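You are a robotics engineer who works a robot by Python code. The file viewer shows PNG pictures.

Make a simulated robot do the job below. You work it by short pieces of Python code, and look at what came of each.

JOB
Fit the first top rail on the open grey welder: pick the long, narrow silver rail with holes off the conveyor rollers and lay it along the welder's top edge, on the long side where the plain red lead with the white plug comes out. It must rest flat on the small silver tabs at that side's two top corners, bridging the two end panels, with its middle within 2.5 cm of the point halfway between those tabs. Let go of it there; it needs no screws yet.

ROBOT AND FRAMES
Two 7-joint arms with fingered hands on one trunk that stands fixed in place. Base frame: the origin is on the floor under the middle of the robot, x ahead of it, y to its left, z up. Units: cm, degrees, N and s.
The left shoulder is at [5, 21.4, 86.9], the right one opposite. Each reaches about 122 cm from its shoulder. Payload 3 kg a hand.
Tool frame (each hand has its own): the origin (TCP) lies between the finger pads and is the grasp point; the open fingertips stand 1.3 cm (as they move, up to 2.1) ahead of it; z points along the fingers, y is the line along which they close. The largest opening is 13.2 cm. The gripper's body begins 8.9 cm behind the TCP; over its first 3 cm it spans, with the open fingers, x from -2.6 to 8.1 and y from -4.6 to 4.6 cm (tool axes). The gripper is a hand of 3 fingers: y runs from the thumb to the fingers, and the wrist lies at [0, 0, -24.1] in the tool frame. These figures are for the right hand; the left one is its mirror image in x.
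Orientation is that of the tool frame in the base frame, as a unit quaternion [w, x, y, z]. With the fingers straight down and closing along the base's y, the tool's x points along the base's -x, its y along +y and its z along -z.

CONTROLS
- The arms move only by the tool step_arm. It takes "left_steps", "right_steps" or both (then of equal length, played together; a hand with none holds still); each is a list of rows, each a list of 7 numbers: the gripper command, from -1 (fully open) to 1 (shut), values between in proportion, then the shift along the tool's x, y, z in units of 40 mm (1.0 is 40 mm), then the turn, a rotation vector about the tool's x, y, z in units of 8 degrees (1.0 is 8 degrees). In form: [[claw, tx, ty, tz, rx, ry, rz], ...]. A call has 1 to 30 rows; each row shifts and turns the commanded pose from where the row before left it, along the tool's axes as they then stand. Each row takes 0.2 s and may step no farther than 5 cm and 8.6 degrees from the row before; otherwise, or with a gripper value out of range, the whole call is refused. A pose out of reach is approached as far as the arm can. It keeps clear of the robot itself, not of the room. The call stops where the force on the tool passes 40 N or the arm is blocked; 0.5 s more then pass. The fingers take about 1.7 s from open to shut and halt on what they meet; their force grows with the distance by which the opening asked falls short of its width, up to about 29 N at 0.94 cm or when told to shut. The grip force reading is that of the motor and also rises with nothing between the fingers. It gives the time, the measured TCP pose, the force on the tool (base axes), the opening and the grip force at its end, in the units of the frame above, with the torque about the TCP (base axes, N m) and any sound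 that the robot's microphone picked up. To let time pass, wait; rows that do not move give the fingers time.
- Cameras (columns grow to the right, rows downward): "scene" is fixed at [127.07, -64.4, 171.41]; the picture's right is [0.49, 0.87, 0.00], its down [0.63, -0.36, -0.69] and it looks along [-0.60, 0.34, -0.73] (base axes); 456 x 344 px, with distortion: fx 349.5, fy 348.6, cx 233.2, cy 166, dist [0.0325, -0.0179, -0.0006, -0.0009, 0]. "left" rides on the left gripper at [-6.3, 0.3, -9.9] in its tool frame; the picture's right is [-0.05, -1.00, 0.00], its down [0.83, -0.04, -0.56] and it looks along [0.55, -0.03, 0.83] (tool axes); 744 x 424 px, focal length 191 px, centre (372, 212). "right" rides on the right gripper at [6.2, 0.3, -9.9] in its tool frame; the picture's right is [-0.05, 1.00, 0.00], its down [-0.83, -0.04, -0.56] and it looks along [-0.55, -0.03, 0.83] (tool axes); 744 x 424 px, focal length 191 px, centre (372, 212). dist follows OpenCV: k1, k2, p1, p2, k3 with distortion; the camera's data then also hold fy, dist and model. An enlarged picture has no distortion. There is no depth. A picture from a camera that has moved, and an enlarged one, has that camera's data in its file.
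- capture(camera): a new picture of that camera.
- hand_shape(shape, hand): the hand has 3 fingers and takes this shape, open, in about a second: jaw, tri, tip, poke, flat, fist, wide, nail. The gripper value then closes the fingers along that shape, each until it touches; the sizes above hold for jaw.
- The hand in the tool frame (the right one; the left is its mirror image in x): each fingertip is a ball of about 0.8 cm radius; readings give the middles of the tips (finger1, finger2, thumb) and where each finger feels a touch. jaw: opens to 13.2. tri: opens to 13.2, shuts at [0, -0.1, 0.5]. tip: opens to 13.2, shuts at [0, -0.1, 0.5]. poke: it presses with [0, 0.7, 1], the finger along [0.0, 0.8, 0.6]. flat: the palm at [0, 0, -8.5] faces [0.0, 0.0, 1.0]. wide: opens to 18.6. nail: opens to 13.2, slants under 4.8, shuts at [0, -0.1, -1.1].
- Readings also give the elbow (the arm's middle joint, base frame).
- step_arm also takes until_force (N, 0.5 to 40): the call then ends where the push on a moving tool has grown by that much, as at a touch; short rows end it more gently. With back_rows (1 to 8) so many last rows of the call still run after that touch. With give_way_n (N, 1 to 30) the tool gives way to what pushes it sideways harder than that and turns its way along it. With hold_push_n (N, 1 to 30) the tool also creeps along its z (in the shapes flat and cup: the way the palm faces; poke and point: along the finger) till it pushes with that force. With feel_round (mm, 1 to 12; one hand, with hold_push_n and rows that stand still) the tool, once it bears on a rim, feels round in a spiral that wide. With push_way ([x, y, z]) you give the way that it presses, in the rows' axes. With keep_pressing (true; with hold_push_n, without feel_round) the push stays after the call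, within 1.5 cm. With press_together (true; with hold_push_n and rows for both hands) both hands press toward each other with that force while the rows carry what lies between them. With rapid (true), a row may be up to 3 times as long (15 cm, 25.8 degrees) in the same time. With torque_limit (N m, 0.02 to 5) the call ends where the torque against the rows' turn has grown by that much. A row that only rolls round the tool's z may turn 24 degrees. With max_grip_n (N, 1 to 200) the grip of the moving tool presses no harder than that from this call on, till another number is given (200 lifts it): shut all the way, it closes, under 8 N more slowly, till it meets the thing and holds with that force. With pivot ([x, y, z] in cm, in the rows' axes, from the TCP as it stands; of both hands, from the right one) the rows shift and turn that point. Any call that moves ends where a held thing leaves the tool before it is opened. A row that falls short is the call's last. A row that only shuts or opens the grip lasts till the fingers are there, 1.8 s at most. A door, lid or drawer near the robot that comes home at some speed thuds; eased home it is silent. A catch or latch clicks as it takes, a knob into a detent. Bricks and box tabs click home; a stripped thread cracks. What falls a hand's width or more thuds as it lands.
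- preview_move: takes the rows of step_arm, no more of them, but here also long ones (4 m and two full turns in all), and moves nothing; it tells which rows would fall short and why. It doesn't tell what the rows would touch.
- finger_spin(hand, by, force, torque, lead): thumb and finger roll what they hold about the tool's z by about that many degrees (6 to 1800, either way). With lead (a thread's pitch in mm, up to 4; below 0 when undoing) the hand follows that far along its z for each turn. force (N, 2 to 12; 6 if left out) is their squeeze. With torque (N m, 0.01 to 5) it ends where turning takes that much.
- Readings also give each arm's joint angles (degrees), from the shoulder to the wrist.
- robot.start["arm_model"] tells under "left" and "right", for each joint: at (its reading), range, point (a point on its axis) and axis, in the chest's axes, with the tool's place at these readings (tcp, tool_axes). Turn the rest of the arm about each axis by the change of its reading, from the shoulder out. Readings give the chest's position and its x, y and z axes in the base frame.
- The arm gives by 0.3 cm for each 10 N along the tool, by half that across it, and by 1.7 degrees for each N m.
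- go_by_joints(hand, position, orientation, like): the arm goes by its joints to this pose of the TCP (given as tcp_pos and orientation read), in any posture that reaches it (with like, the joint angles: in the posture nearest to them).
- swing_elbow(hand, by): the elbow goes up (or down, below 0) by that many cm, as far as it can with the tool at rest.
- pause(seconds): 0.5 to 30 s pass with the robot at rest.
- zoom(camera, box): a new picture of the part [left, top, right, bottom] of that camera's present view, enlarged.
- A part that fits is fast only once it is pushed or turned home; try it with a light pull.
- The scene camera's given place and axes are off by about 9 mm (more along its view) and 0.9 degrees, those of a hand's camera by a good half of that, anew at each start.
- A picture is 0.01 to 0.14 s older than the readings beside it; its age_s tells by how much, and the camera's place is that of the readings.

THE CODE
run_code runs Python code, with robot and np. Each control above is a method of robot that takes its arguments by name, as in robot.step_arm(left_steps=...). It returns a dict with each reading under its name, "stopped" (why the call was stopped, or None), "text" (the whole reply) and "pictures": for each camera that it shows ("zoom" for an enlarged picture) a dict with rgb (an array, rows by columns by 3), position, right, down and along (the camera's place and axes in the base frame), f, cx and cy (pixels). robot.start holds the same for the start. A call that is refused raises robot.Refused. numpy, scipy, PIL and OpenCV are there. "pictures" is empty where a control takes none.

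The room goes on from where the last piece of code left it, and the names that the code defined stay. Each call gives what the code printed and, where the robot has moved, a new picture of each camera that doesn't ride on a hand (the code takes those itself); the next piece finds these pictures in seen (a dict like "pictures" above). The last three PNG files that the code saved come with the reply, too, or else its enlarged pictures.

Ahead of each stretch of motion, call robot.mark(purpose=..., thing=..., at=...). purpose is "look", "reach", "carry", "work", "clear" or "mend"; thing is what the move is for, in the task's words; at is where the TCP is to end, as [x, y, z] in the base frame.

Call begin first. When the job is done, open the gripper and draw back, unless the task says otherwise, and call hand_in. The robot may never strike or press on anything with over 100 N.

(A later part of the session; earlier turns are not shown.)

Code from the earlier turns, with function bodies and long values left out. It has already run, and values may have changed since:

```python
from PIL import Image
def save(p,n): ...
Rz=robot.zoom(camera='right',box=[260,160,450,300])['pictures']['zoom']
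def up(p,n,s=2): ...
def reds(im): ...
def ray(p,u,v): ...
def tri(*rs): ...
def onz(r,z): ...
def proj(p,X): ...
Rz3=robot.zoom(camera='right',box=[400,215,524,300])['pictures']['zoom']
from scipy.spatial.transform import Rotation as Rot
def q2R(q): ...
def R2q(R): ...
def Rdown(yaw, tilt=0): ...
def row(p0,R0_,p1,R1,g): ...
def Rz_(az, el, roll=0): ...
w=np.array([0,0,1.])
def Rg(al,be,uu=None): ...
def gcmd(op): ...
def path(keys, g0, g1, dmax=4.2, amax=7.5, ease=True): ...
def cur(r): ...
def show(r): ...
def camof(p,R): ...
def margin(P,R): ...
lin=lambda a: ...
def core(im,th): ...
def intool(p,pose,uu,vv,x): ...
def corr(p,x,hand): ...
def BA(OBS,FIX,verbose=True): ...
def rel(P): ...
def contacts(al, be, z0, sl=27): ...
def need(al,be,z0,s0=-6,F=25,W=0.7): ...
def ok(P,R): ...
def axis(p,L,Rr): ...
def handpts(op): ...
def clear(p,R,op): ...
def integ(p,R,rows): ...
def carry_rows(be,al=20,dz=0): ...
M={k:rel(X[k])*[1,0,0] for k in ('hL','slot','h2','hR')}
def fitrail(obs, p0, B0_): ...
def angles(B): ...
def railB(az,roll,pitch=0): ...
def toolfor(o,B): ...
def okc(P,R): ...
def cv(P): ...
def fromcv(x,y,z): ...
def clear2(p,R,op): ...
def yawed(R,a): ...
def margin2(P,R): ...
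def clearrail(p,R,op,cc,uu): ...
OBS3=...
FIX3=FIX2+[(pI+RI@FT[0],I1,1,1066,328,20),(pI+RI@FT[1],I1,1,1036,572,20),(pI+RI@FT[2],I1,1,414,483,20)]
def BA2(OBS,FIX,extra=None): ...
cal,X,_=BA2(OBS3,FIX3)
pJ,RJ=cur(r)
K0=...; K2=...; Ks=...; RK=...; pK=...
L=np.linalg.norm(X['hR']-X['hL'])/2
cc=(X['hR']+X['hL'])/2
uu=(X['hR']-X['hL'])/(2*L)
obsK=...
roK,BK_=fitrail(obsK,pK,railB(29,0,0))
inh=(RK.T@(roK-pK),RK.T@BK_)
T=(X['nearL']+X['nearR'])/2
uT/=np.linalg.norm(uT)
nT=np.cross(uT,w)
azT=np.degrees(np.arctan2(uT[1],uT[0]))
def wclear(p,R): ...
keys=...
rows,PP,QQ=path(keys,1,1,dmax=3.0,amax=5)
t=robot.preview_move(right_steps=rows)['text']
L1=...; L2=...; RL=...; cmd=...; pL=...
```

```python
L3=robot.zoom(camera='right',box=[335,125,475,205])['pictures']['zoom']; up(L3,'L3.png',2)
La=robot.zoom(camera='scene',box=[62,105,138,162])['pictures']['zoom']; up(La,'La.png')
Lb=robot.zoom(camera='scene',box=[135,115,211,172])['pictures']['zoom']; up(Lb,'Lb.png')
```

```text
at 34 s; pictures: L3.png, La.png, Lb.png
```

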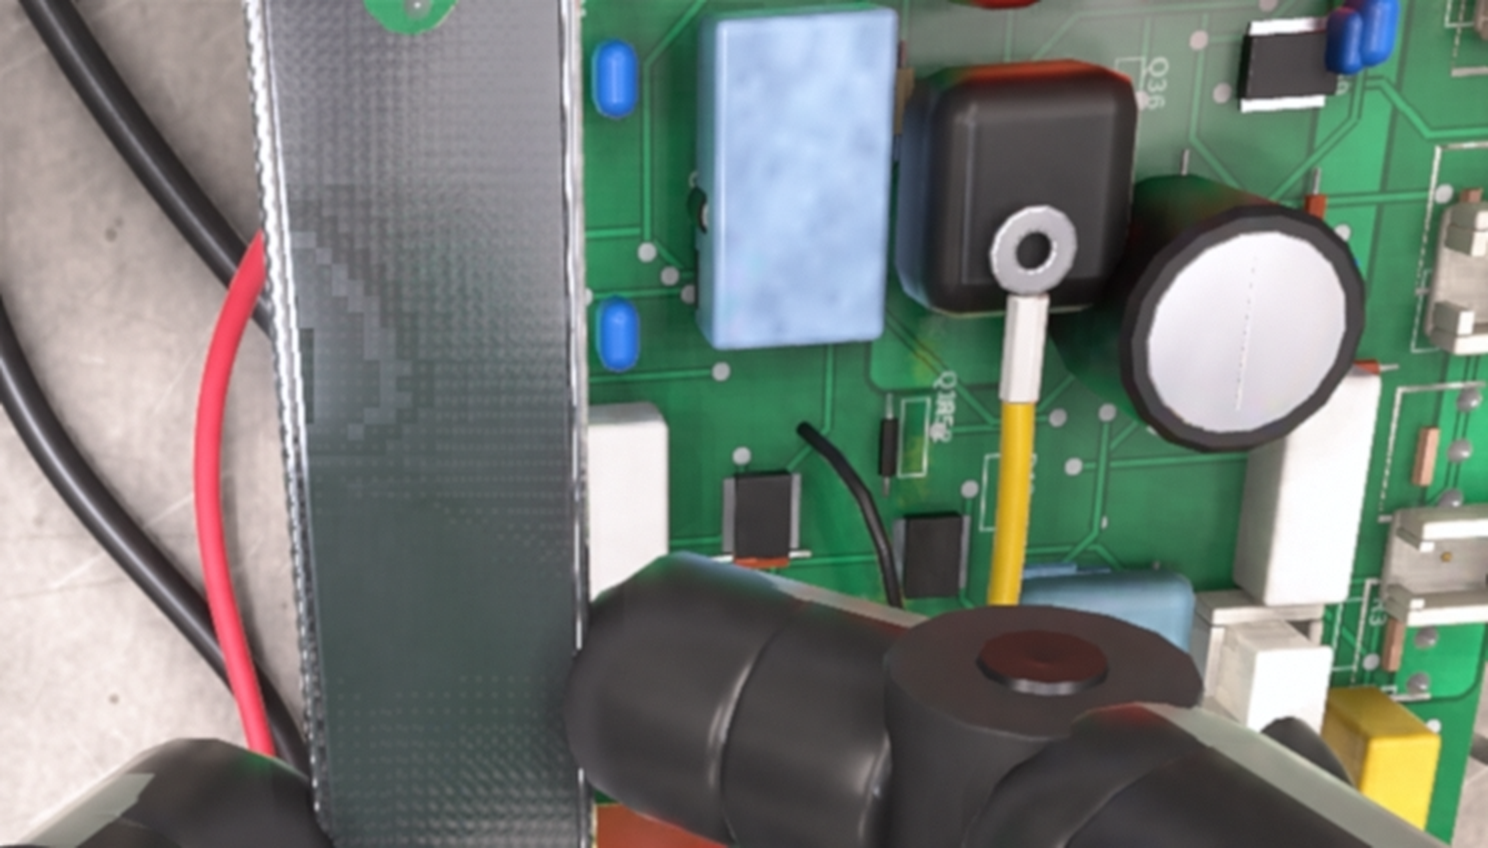

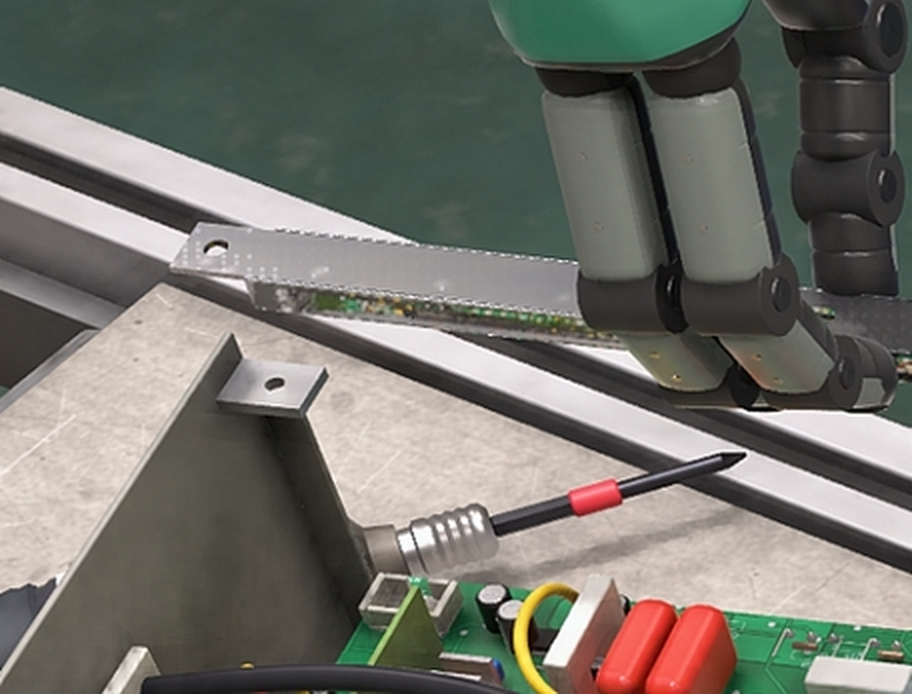

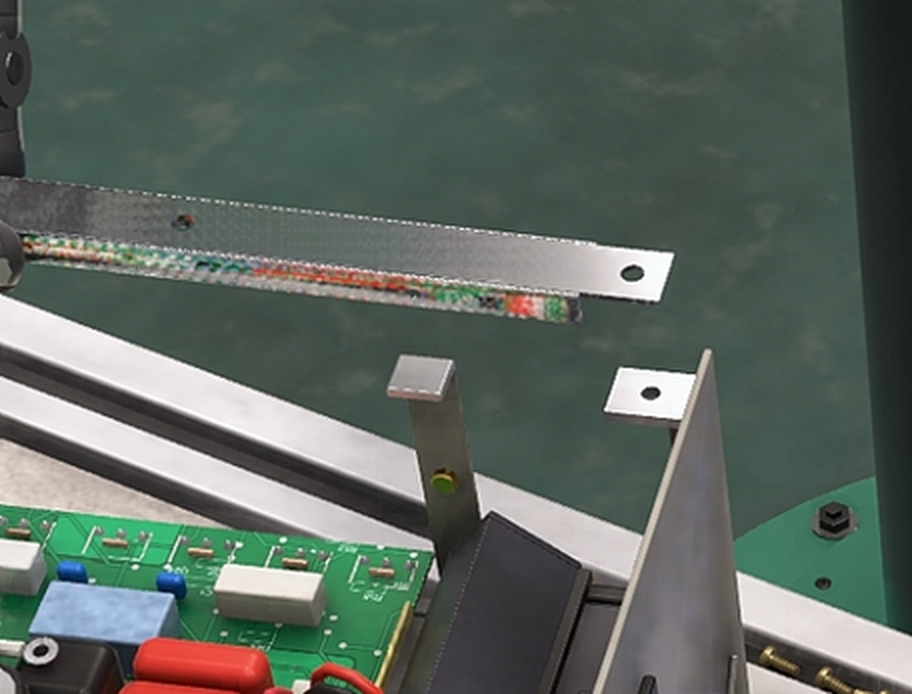

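```python
L4=robot.zoom(camera='right',box=[460,0,584,71])['pictures']['zoom']; up(L4,'L4.png',2)
L5=robot.zoom(camera='right',box=[330,40,470,135])['pictures']['zoom']; up(L5,'L5.png',2)
```

```text
at 34 s; pictures: L4.png, L5.png
```

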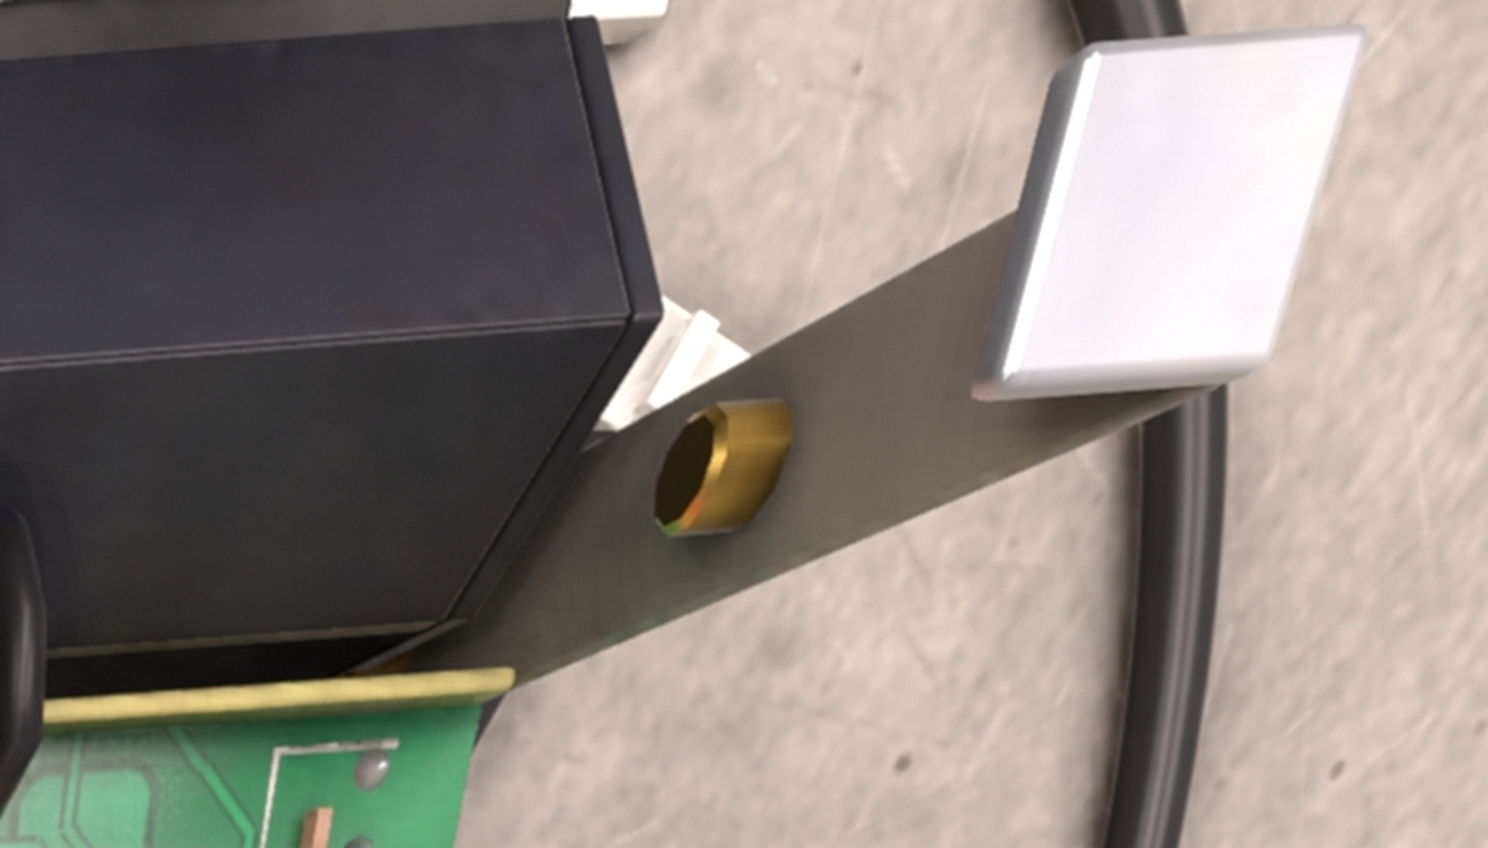

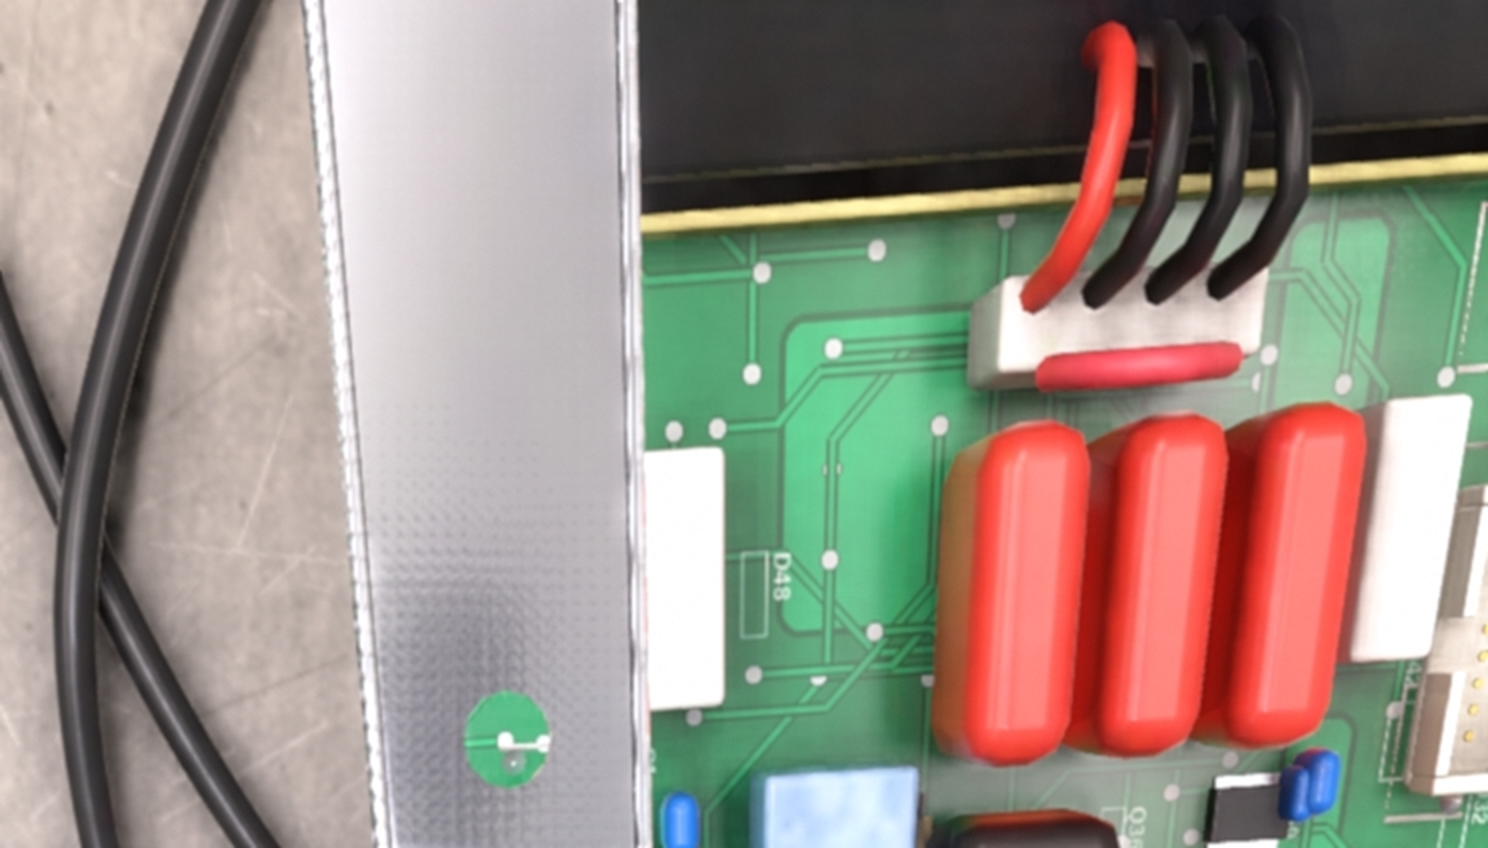

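```python
OBS4=OBS3+[('ring',L3,1,1033,250,8),('cap',L3,1,1247,331,10),('postFR',L4,1,1184,204,20),('nearL',La,0,276,384,1.5),('nearR',Lb,0,651,393,1.5)]
cal,X,cost=BA2(OBS4,FIX3); print(cost,cal)
for k,p,a,b in [('ring',L3,1033,250),('cap',L3,1247,331),('postFR',L4,1184,204)]: print(k,X[k],proj(corr(p,cal,1),X[k])*2-[a,b])
T=(X['nearL']+X['nearR'])/2; uT=X['nearR']-X['nearL']; uT[2]=0; uT/=np.linalg.norm(uT); nT=np.cross(uT,w); azT=np.degrees(np.arctan2(uT[1],uT[0])); print(T,azT)
def relT(P): d=np.array(P)-T; return np.array([d@uT,d@nT,d[2]])
obsL=[('hL',La,0,216,248,1.5),('h2',Lb,0,183,221,2),('hR',Lb,0,632,273,1.5),('endNR',Lb,0,674,253,2),('endFR',Lb,0,661,300,2),('endN',La,0,198,224,2),('endF',La,0,170,268,2),
('hL',L2,1,777,638,6),('endN',L2,1,691,698,4),('endF',L2,1,869,685,4),('h2',L5,1,507,739,6),('slot',L1,1,757,433,2)]
roL,BL_=fitrail(obsL,T+3.6*w,railB(azT,0,0)); print(relT(roL),angles(BL_))
for k in ('hL','hR','endN','endFR'): print(k,relT(roL+BL_@np.array(M[k])))
cLa,cLb=corr(La,cal,0),corr(Lb,cal,0)
for nm,p,a,b in [('tabL n-out',cLa,243,359),('tabL f-out',cLa,217,402),('tabL n-in',cLa,327,367),('tabL f-in',cLa,303,410),('tabR n-in',cLb,620,368),('tabR f-in',cLb,604,412),('post',cLb,401,355),('post',cLb,453,359),('post',cLb,440,396),('post',cLb,388,391)]:
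    print(nm,relT(onz(ray(p,a/2,b/2),T[2])))
cR3=corr(Rz3,cal,1)
for nm,a,b in [('tabR n-out',441,352),('tabR f-out',424,405),('tabR n-in',351,346),('tabR f-in',335,398)]: print(nm,relT(onz(ray(cR3,a/2,b/2),T[2])))
print('panel corner R',relT(tri(ray(cLb,708/2,350/2),ray(cR3,459/2,381/2))[0]))
print('panel corner L',relT(tri(ray(cLa,231/2,334/2),ray(corr(Rz,cal,1),147,226))[0]))
```

```text
26.301240247431416 [-0.56  0.02  0.66 -0.14 -0.02 -0.27 -0.36  0.04 -0.91  0.4   0.22 -0.17]
ring [ 57.88 -55.24 101.29] [-0.03  3.91]
cap [ 58.87 -57.   101.7 ] [-5.63  5.16]
postFR [ 67.06 -52.46 105.56] [ 1.01 -3.22]
[ 52.3  -52.95 105.62] 52.308655983316385
cost 8.6 [ 0.4  1.4 -0.   1.1  1.7 -0.2  0.1 -0.1 -1.2 -0.1  1.5  0.3  0.7  0.5
 -0.1  0.9 -0.2  0.7 -0.1  0.7  0.2  1.  -0.   1.9]
[-0.05  0.05  3.83] {'az': np.float64(52.281598802105535), 'pitch': np.float64(-0.591887103225536), 'roll': np.float64(1.277251230574369)}
hL [-14.76   0.04   3.98]
hR [14.67  0.06  3.67]
endN [-15.47  -0.71   4.  ]
endFR [15.38  0.81  3.65]
tabL n-out [-15.77  -0.67   0.  ]
tabL f-out [-15.72   0.81   0.  ]
tabL n-in [-13.75  -0.69   0.  ]
tabL f-in [-13.67   0.78   0.  ]
tabR n-in [13.8 -0.7  0. ]
tabR f-in [13.79  0.74  0.  ]
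post [ 8.81 -0.39  0.  ]
post [10.01 -0.43  0.  ]
post [10.04  0.78  0.  ]
post [8.84 0.8  0.  ]
tabR n-out [15.67 -0.87  0.  ]
tabR f-out [15.82  0.74  0.  ]
tabR n-in [13.69 -0.74  0.  ]
tabR f-in [13.81  0.83  0.  ]
panel corner R [15.88 -0.79  0.76]
panel corner L [-15.85  -0.83   0.56]
at 34 s; pictures: none, as the robot has not moved
```

```python
def correction(ro_,B_,pm,Rm,o_des,B_des):
    # rigid move that takes the seen rail pose to the wanted one, applied to the commanded pose
    D=B_des@B_.T
    p_new=np.array(o_des)+D@(pm-ro_)
    return cmd[0]+(p_new-pm), D@cmd[1]
tg=correction(roL,BL_,pL,RL,T+0.06*nT+1.2*w,railB(azT,0.3,0.1))
rows,PP,QQ=path([cmd,tg],1,1,dmax=0.9)
r=robot.step_arm(right_steps=rows,until_force=4); show(r); cmd=integ(*cmd,rows); print(cmd[0])
pM,RM=cur(r); print(np.degrees(Rot.from_matrix(cmd[1].T@RM).as_rotvec()))
Ma=robot.zoom(camera='scene',box=[62,105,138,162])['pictures']['zoom']; up(Ma,'Ma.png')
Mb=robot.zoom(camera='scene',box=[135,115,211,172])['pictures']['zoom']; up(Mb,'Mb.png')
M2=robot.zoom(camera='right',box=[320,285,444,356])['pictures']['zoom']; up(M2,'M2.png',2)
```

```text
stopped None
time_s 35.5
right_tcp_pos [51.75, -53.24, 106.89]
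right_orientation [-0.01, 0.897, 0.438, 0.062]
right_ft_force [0.5, 0.0, -0.6]
right_moment [0.01, 0.03, 0.01]
right_opening 1.64
right_grasp_force 11.9
right_shape jaw
right_fingertips [[1.21, 1.43, 0.52], [-1.2, 1.64, 0.52], [0.0, -1.47, 0.21]]
right_touch [[1.12, 1.03, 0.45], [-1.11, 0.99, 0.62], [-0.03, -0.78, 0.33]]
right_joint angles [27.6, 7.8, 7.8, 17.3, -7.6, 28.1, 4.4]
right_elbow [28.38, -42.59, 141.9]
right joints allow a turn about the tool's z of [180.0, -180.0]
[ 51.85 -53.25 106.74]
[ 0.06 -0.21 -0.02]
at 35 s; pictures: scene, Ma.png, Mb.png, M2.png
```

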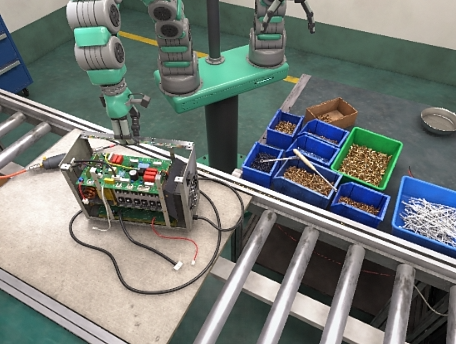

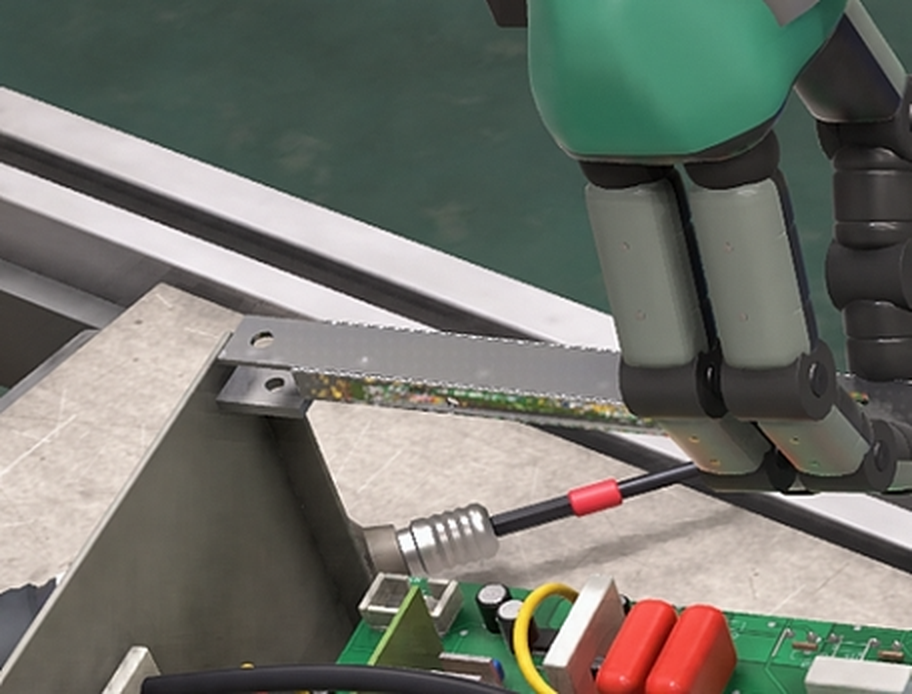

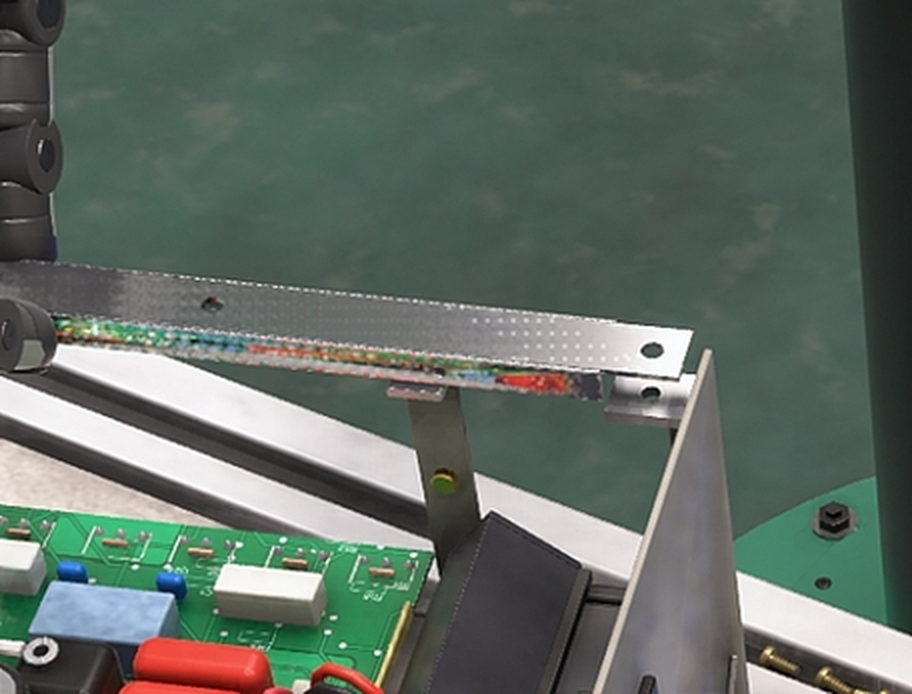

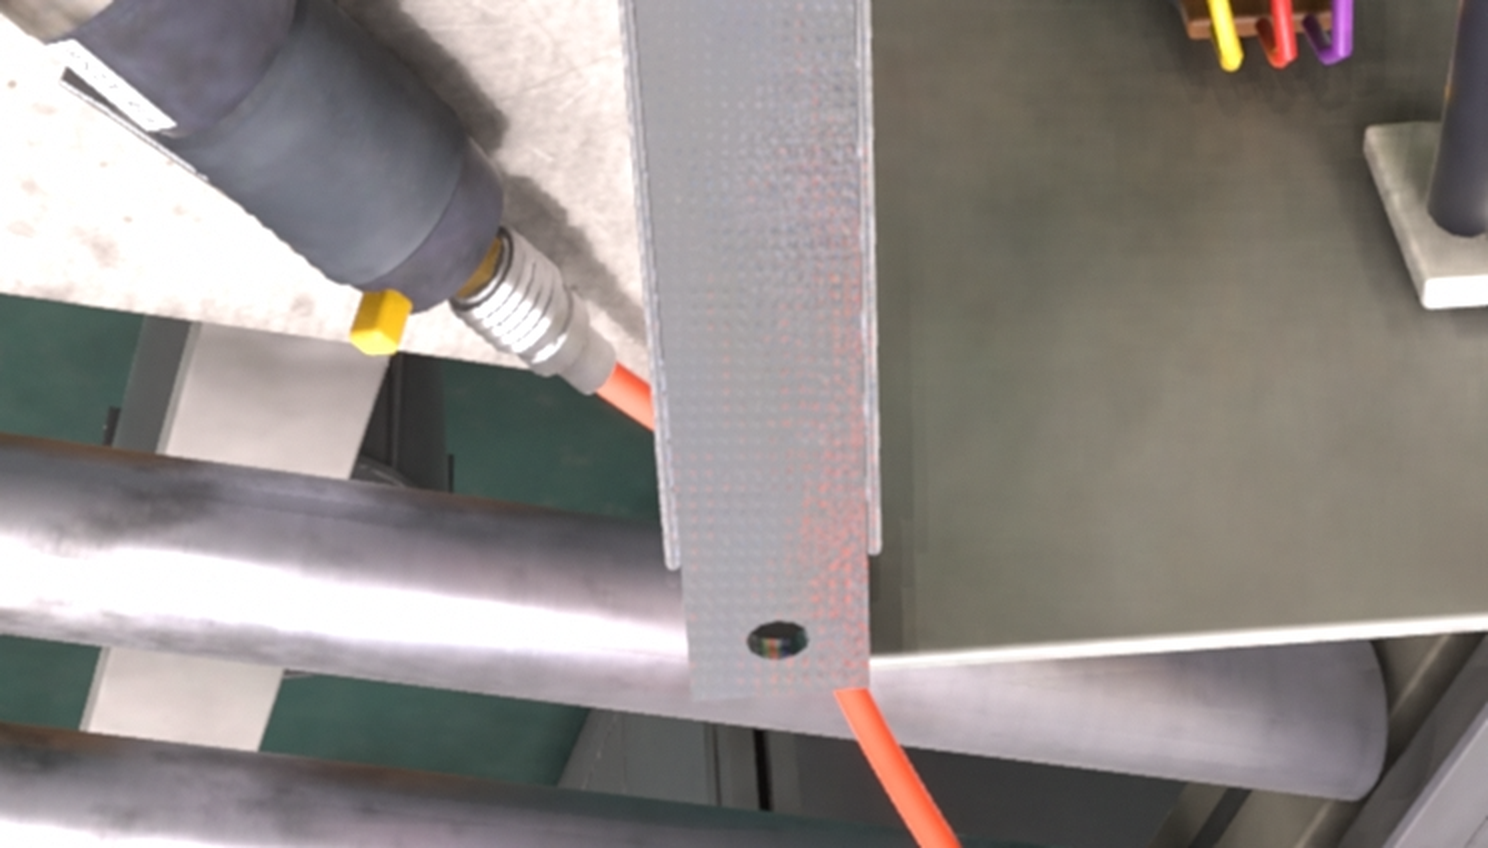

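```python
obsM=[('hL',Ma,0,261.5,339,1.5),('h2',Mb,0,212,304,2),('hR',Mb,0,652,350,1.5),('endNR',Mb,0,693,331,2),('endFR',Mb,0,680,376,2),('endN',Ma,0,243,316,2),('endF',Ma,0,218,358,2),
('hL',M2,1,777,640,6),('endN',M2,1,692,700,4),('endF',M2,1,869,687,4)]
roM,BM_=fitrail(obsM,T+1.2*w,railB(azT,0,0)); print(relT(roM),angles(BM_))
for k in ('hL','hR'): print(k,relT(roM+BM_@np.array(M[k])))
# same, by the arm's reading and the earlier pose in the hand
iL=(RL.T@(roL-pL),RL.T@BL_); o_=pM+RM@iL[0]; print(relT(o_),angles(RM@iL[1]))
# straight-down extrapolation in the scene picture
for p,a,b,k in ((Ma,261.5,339,'nearL'),(Mb,652,350,'nearR')):
    cp=corr(p,cal,0)
    print(k,[(h,relT(onz(ray(cp,a/2,b/2),T[2]+h))[:2]) for h in (1.2,1.35,1.5)],relT(X[k]))
```

```text
cost 12.1 [-1.3 -1.7  0.  -0.2  1.3  0.1 -0.5 -0.1 -1.   0.1  0.2 -2.1 -1.3 -1.5
  0.5 -0.9  0.6 -1.7  0.9 -1.7]
[-0.05 -0.44  0.96] {'az': np.float64(53.21463478100609), 'pitch': np.float64(-1.0269671729664742), 'roll': np.float64(-0.2317748951434109)}
hL [-14.76  -0.2    1.22]
hR [14.66 -0.67  0.7 ]
[-0.07 -0.08  1.44] {'az': np.float64(52.62364072563482), 'pitch': np.float64(-0.030883451703943604), 'roll': np.float64(0.07702488447664459)}
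nearL [(1.2, array([-14.7 ,  -0.15])), (1.35, array([-14.58,   0.  ])), (1.5, array([-14.46,   0.16]))] [-14.68   0.    -0.01]
nearR [(1.2, array([14.78, -0.15])), (1.35, array([14.83,  0.  ])), (1.5, array([14.88,  0.16]))] [14.68 -0.    0.01]
at 35 s; pictures: none, as the robot has not moved
```

```python
M3=robot.zoom(camera='right',box=[345,115,485,195])['pictures']['zoom']; up(M3,'M3.png',2)
M5=robot.zoom(camera='right',box=[330,85,470,165])['pictures']['zoom']; up(M5,'M5.png',2)
M0=robot.capture(camera='right')['pictures']['right']; up(M0,'M0.png')
for k in ('ring','cap'): print(k,proj(corr(M3,cal,1),X[k])*2)
```

```text
ring [1045.81  413.11]
cap [1280.24  506.11]
at 35 s; pictures: M3.png, M5.png, M0.png
```

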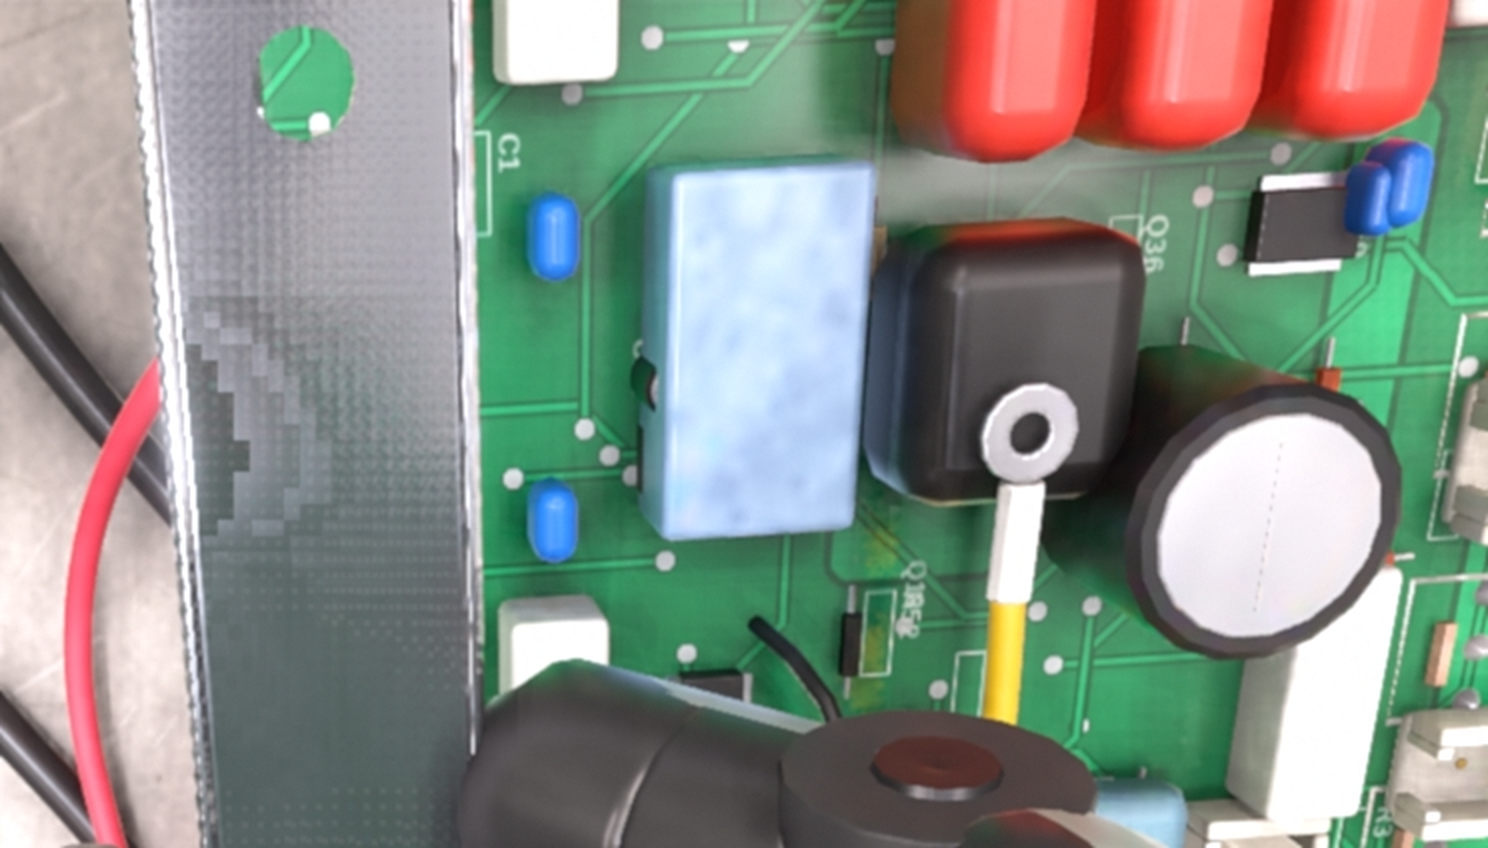

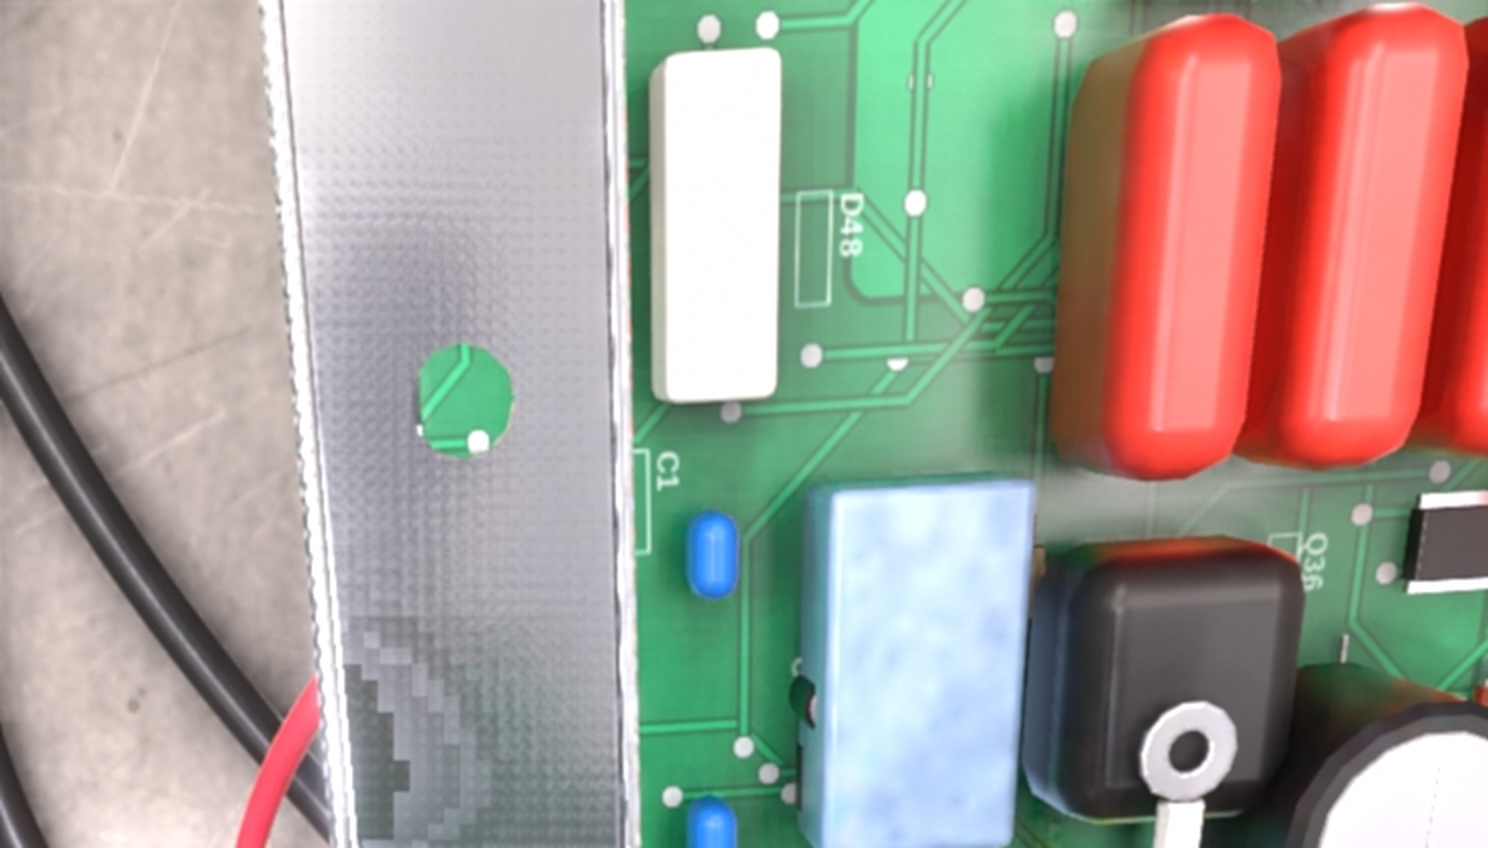

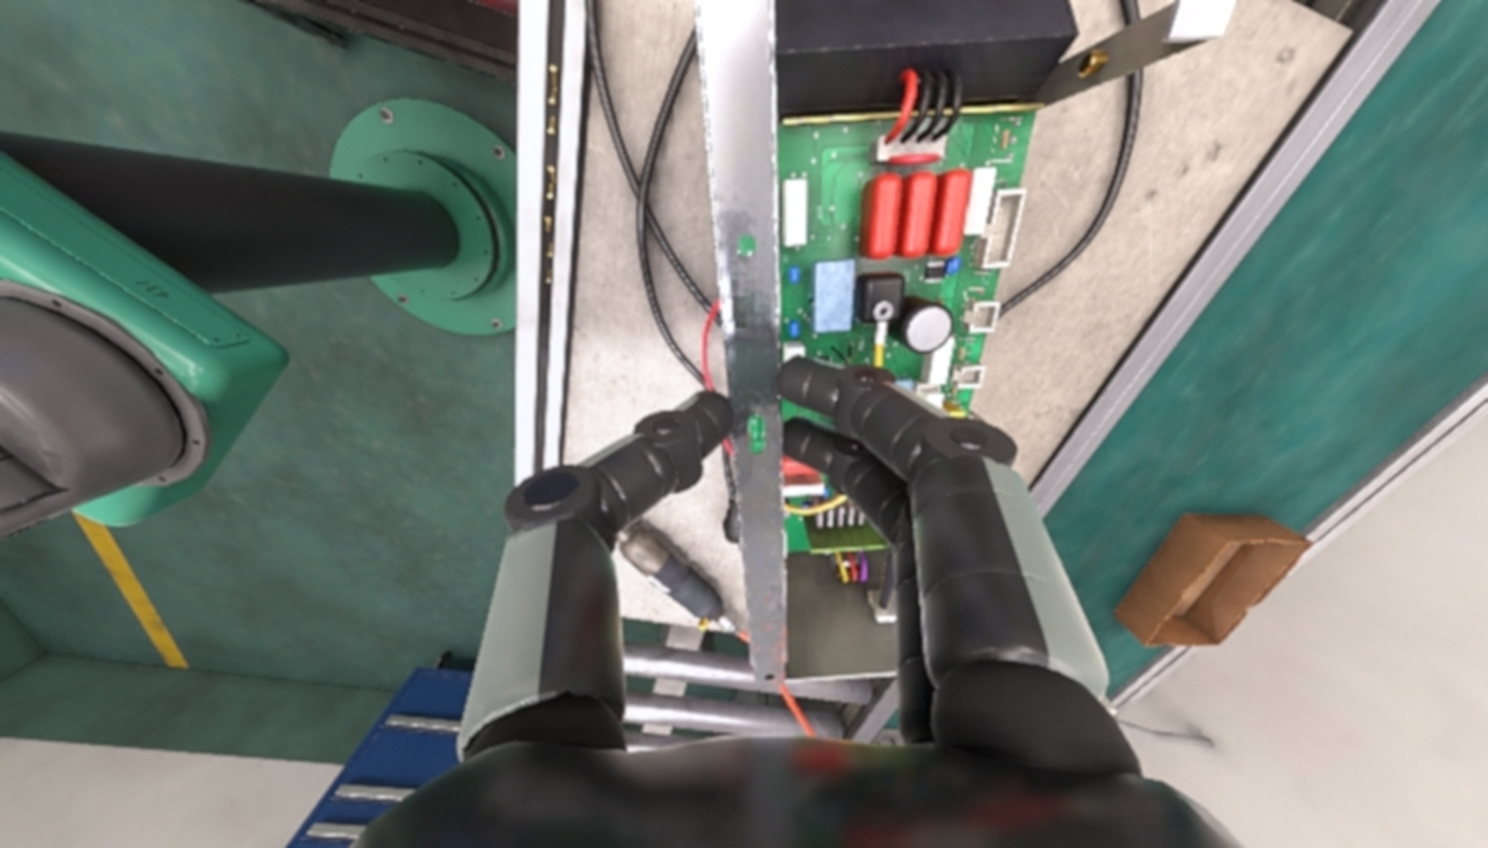

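```python
d=-0.1*uT+0.02*nT
keys=[cmd,(cmd[0]+d-0.45*w,cmd[1])]
rows=[row(cmd[0],cmd[1],keys[1][0],cmd[1],1)]+[row(np.zeros(3),cmd[1],-0.25*w,cmd[1],1) for _ in range(4)]
r=robot.step_arm(right_steps=rows,until_force=3); show(r); print(r['text'][:300])
pN,RN=cur(r)
Na=robot.zoom(camera='scene',box=[62,105,138,162])['pictures']['zoom']; up(Na,'Na.png')
Nb=robot.zoom(camera='scene',box=[135,115,211,172])['pictures']['zoom']; up(Nb,'Nb.png')
N2=robot.zoom(camera='right',box=[320,285,444,356])['pictures']['zoom']; up(N2,'N2.png',2)
```

```text
stopped stopped in row 4 (right hand): the force on the tool changed by as much as was asked; the commanded pose now lies on the row's line, as far along as the tool got
time_s 36.7
right_tcp_pos [51.66, -53.36, 106.2]
right_orientation [-0.009, 0.897, 0.437, 0.063]
right_ft_force [0.0, 0.2, -0.3]
right_moment [0.0, -0.06, 0.02]
right_opening 1.64
right_grasp_force 12.2
right_shape jaw
right_fingertips [[1.2, 1.51, 0.35], [-1.2, 1.64, 0.52], [0.0, -1.47, 0.21]]
right_touch [[1.08, 0.94, 0.35], [-1.23, 1.03, 0.49], [0.01, -0.8, 0.22]]
right_joint angles [27.8, 7.8, 7.9, 17.6, -7.8, 27.7, 4.3]
right_elbow [28.24, -42.67, 141.66]
right joints allow a turn about the tool's z of [180.0, -180.0]
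stopped in row 4 (right hand) the force on the tool changed by as much as was asked; the commanded pose now lies on the row's line, as far along as the tool got
time_s: 36.7
left_tcp_pos: [43.64, 1.45, 121.23]
left_orientation: [0.001, 0.226, 0.974, 0.0]
left_ft_force: [1.5, 0.3, 0.4]
left_moment: [0.01, -0.03, -0.01]
left_opening: 13.2
left_grasp_force: 0.1
left_shape: jaw
left_fingertips: [[-1.18, 7.45, 0.55], [1.21, 7.33, 0.46], [-0.03, -7.51, 0.4]]
left
at 37 s; pictures: scene, Na.png, Nb.png, N2.png
```

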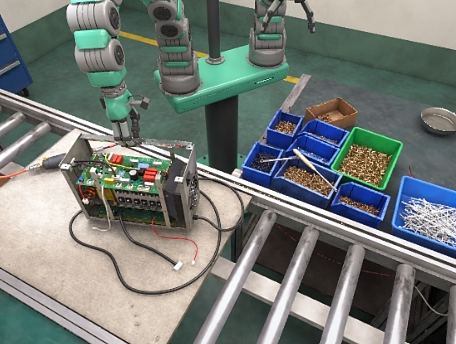

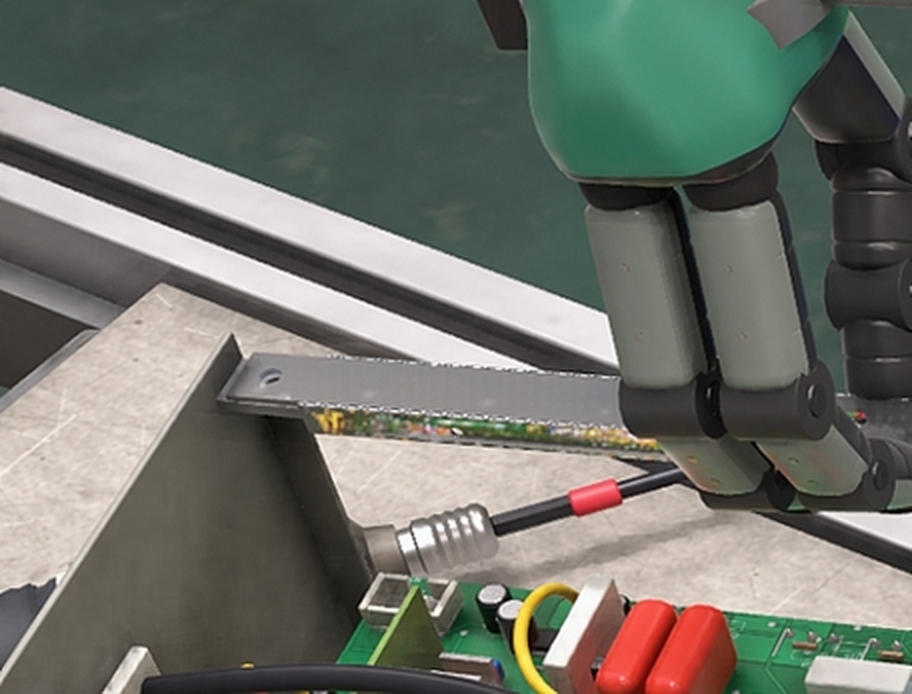

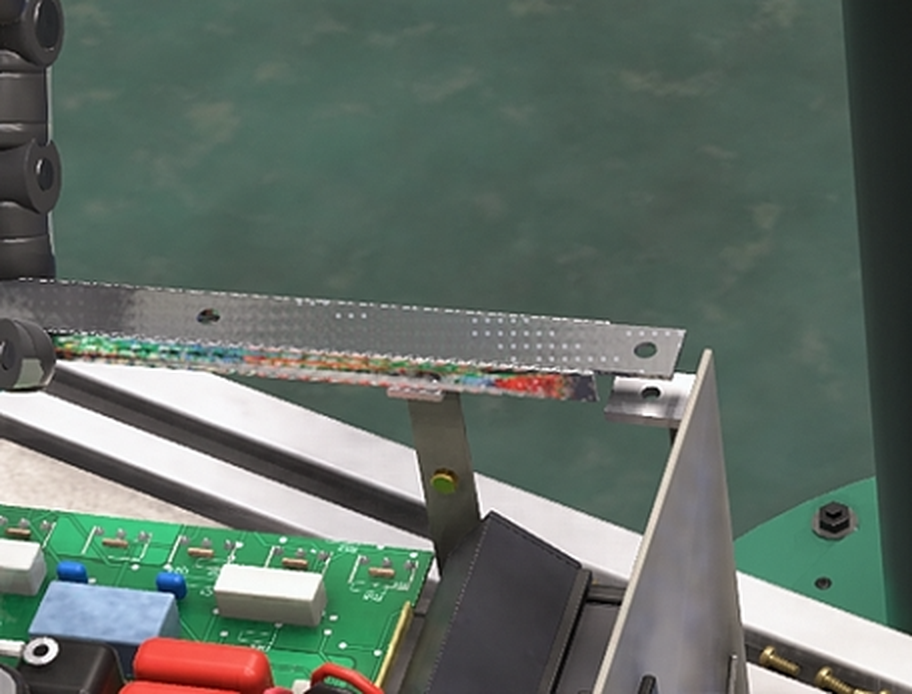

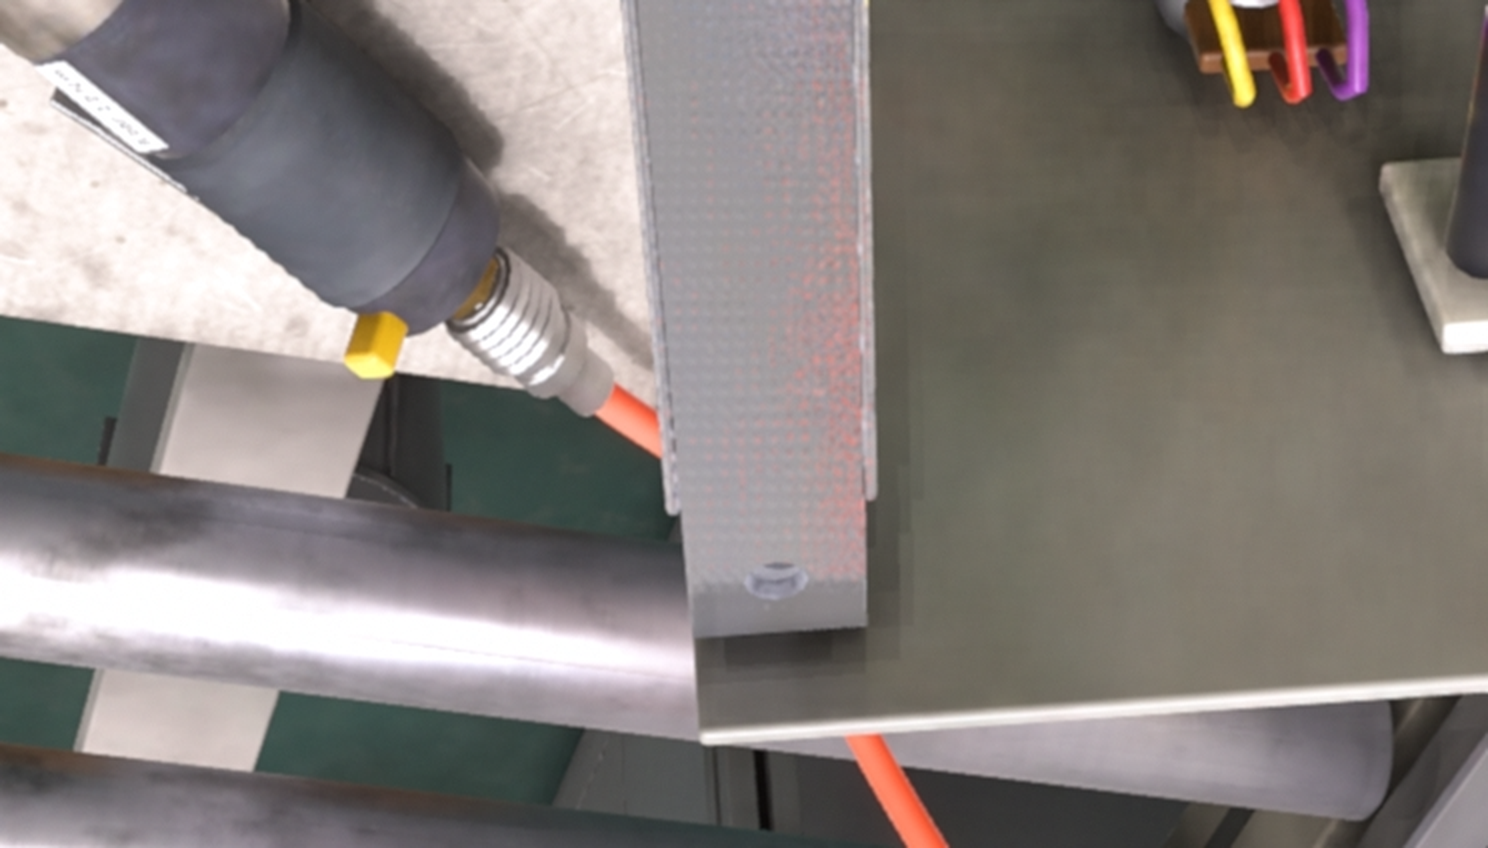

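```python
im=Image.fromarray(Nb['rgb'].astype(np.uint8)); im.crop((170,140,370,230)).resize((1400,630),Image.BICUBIC).save('Nc.png')
N3=robot.zoom(camera='right',box=[345,115,485,195])['pictures']['zoom']; up(N3,'N3.png',2)
N4=robot.zoom(camera='right',box=[310,0,434,71])['pictures']['zoom']; up(N4,'N4.png',2)
```

```text
at 37 s; pictures: Nc.png, N3.png, N4.png
```

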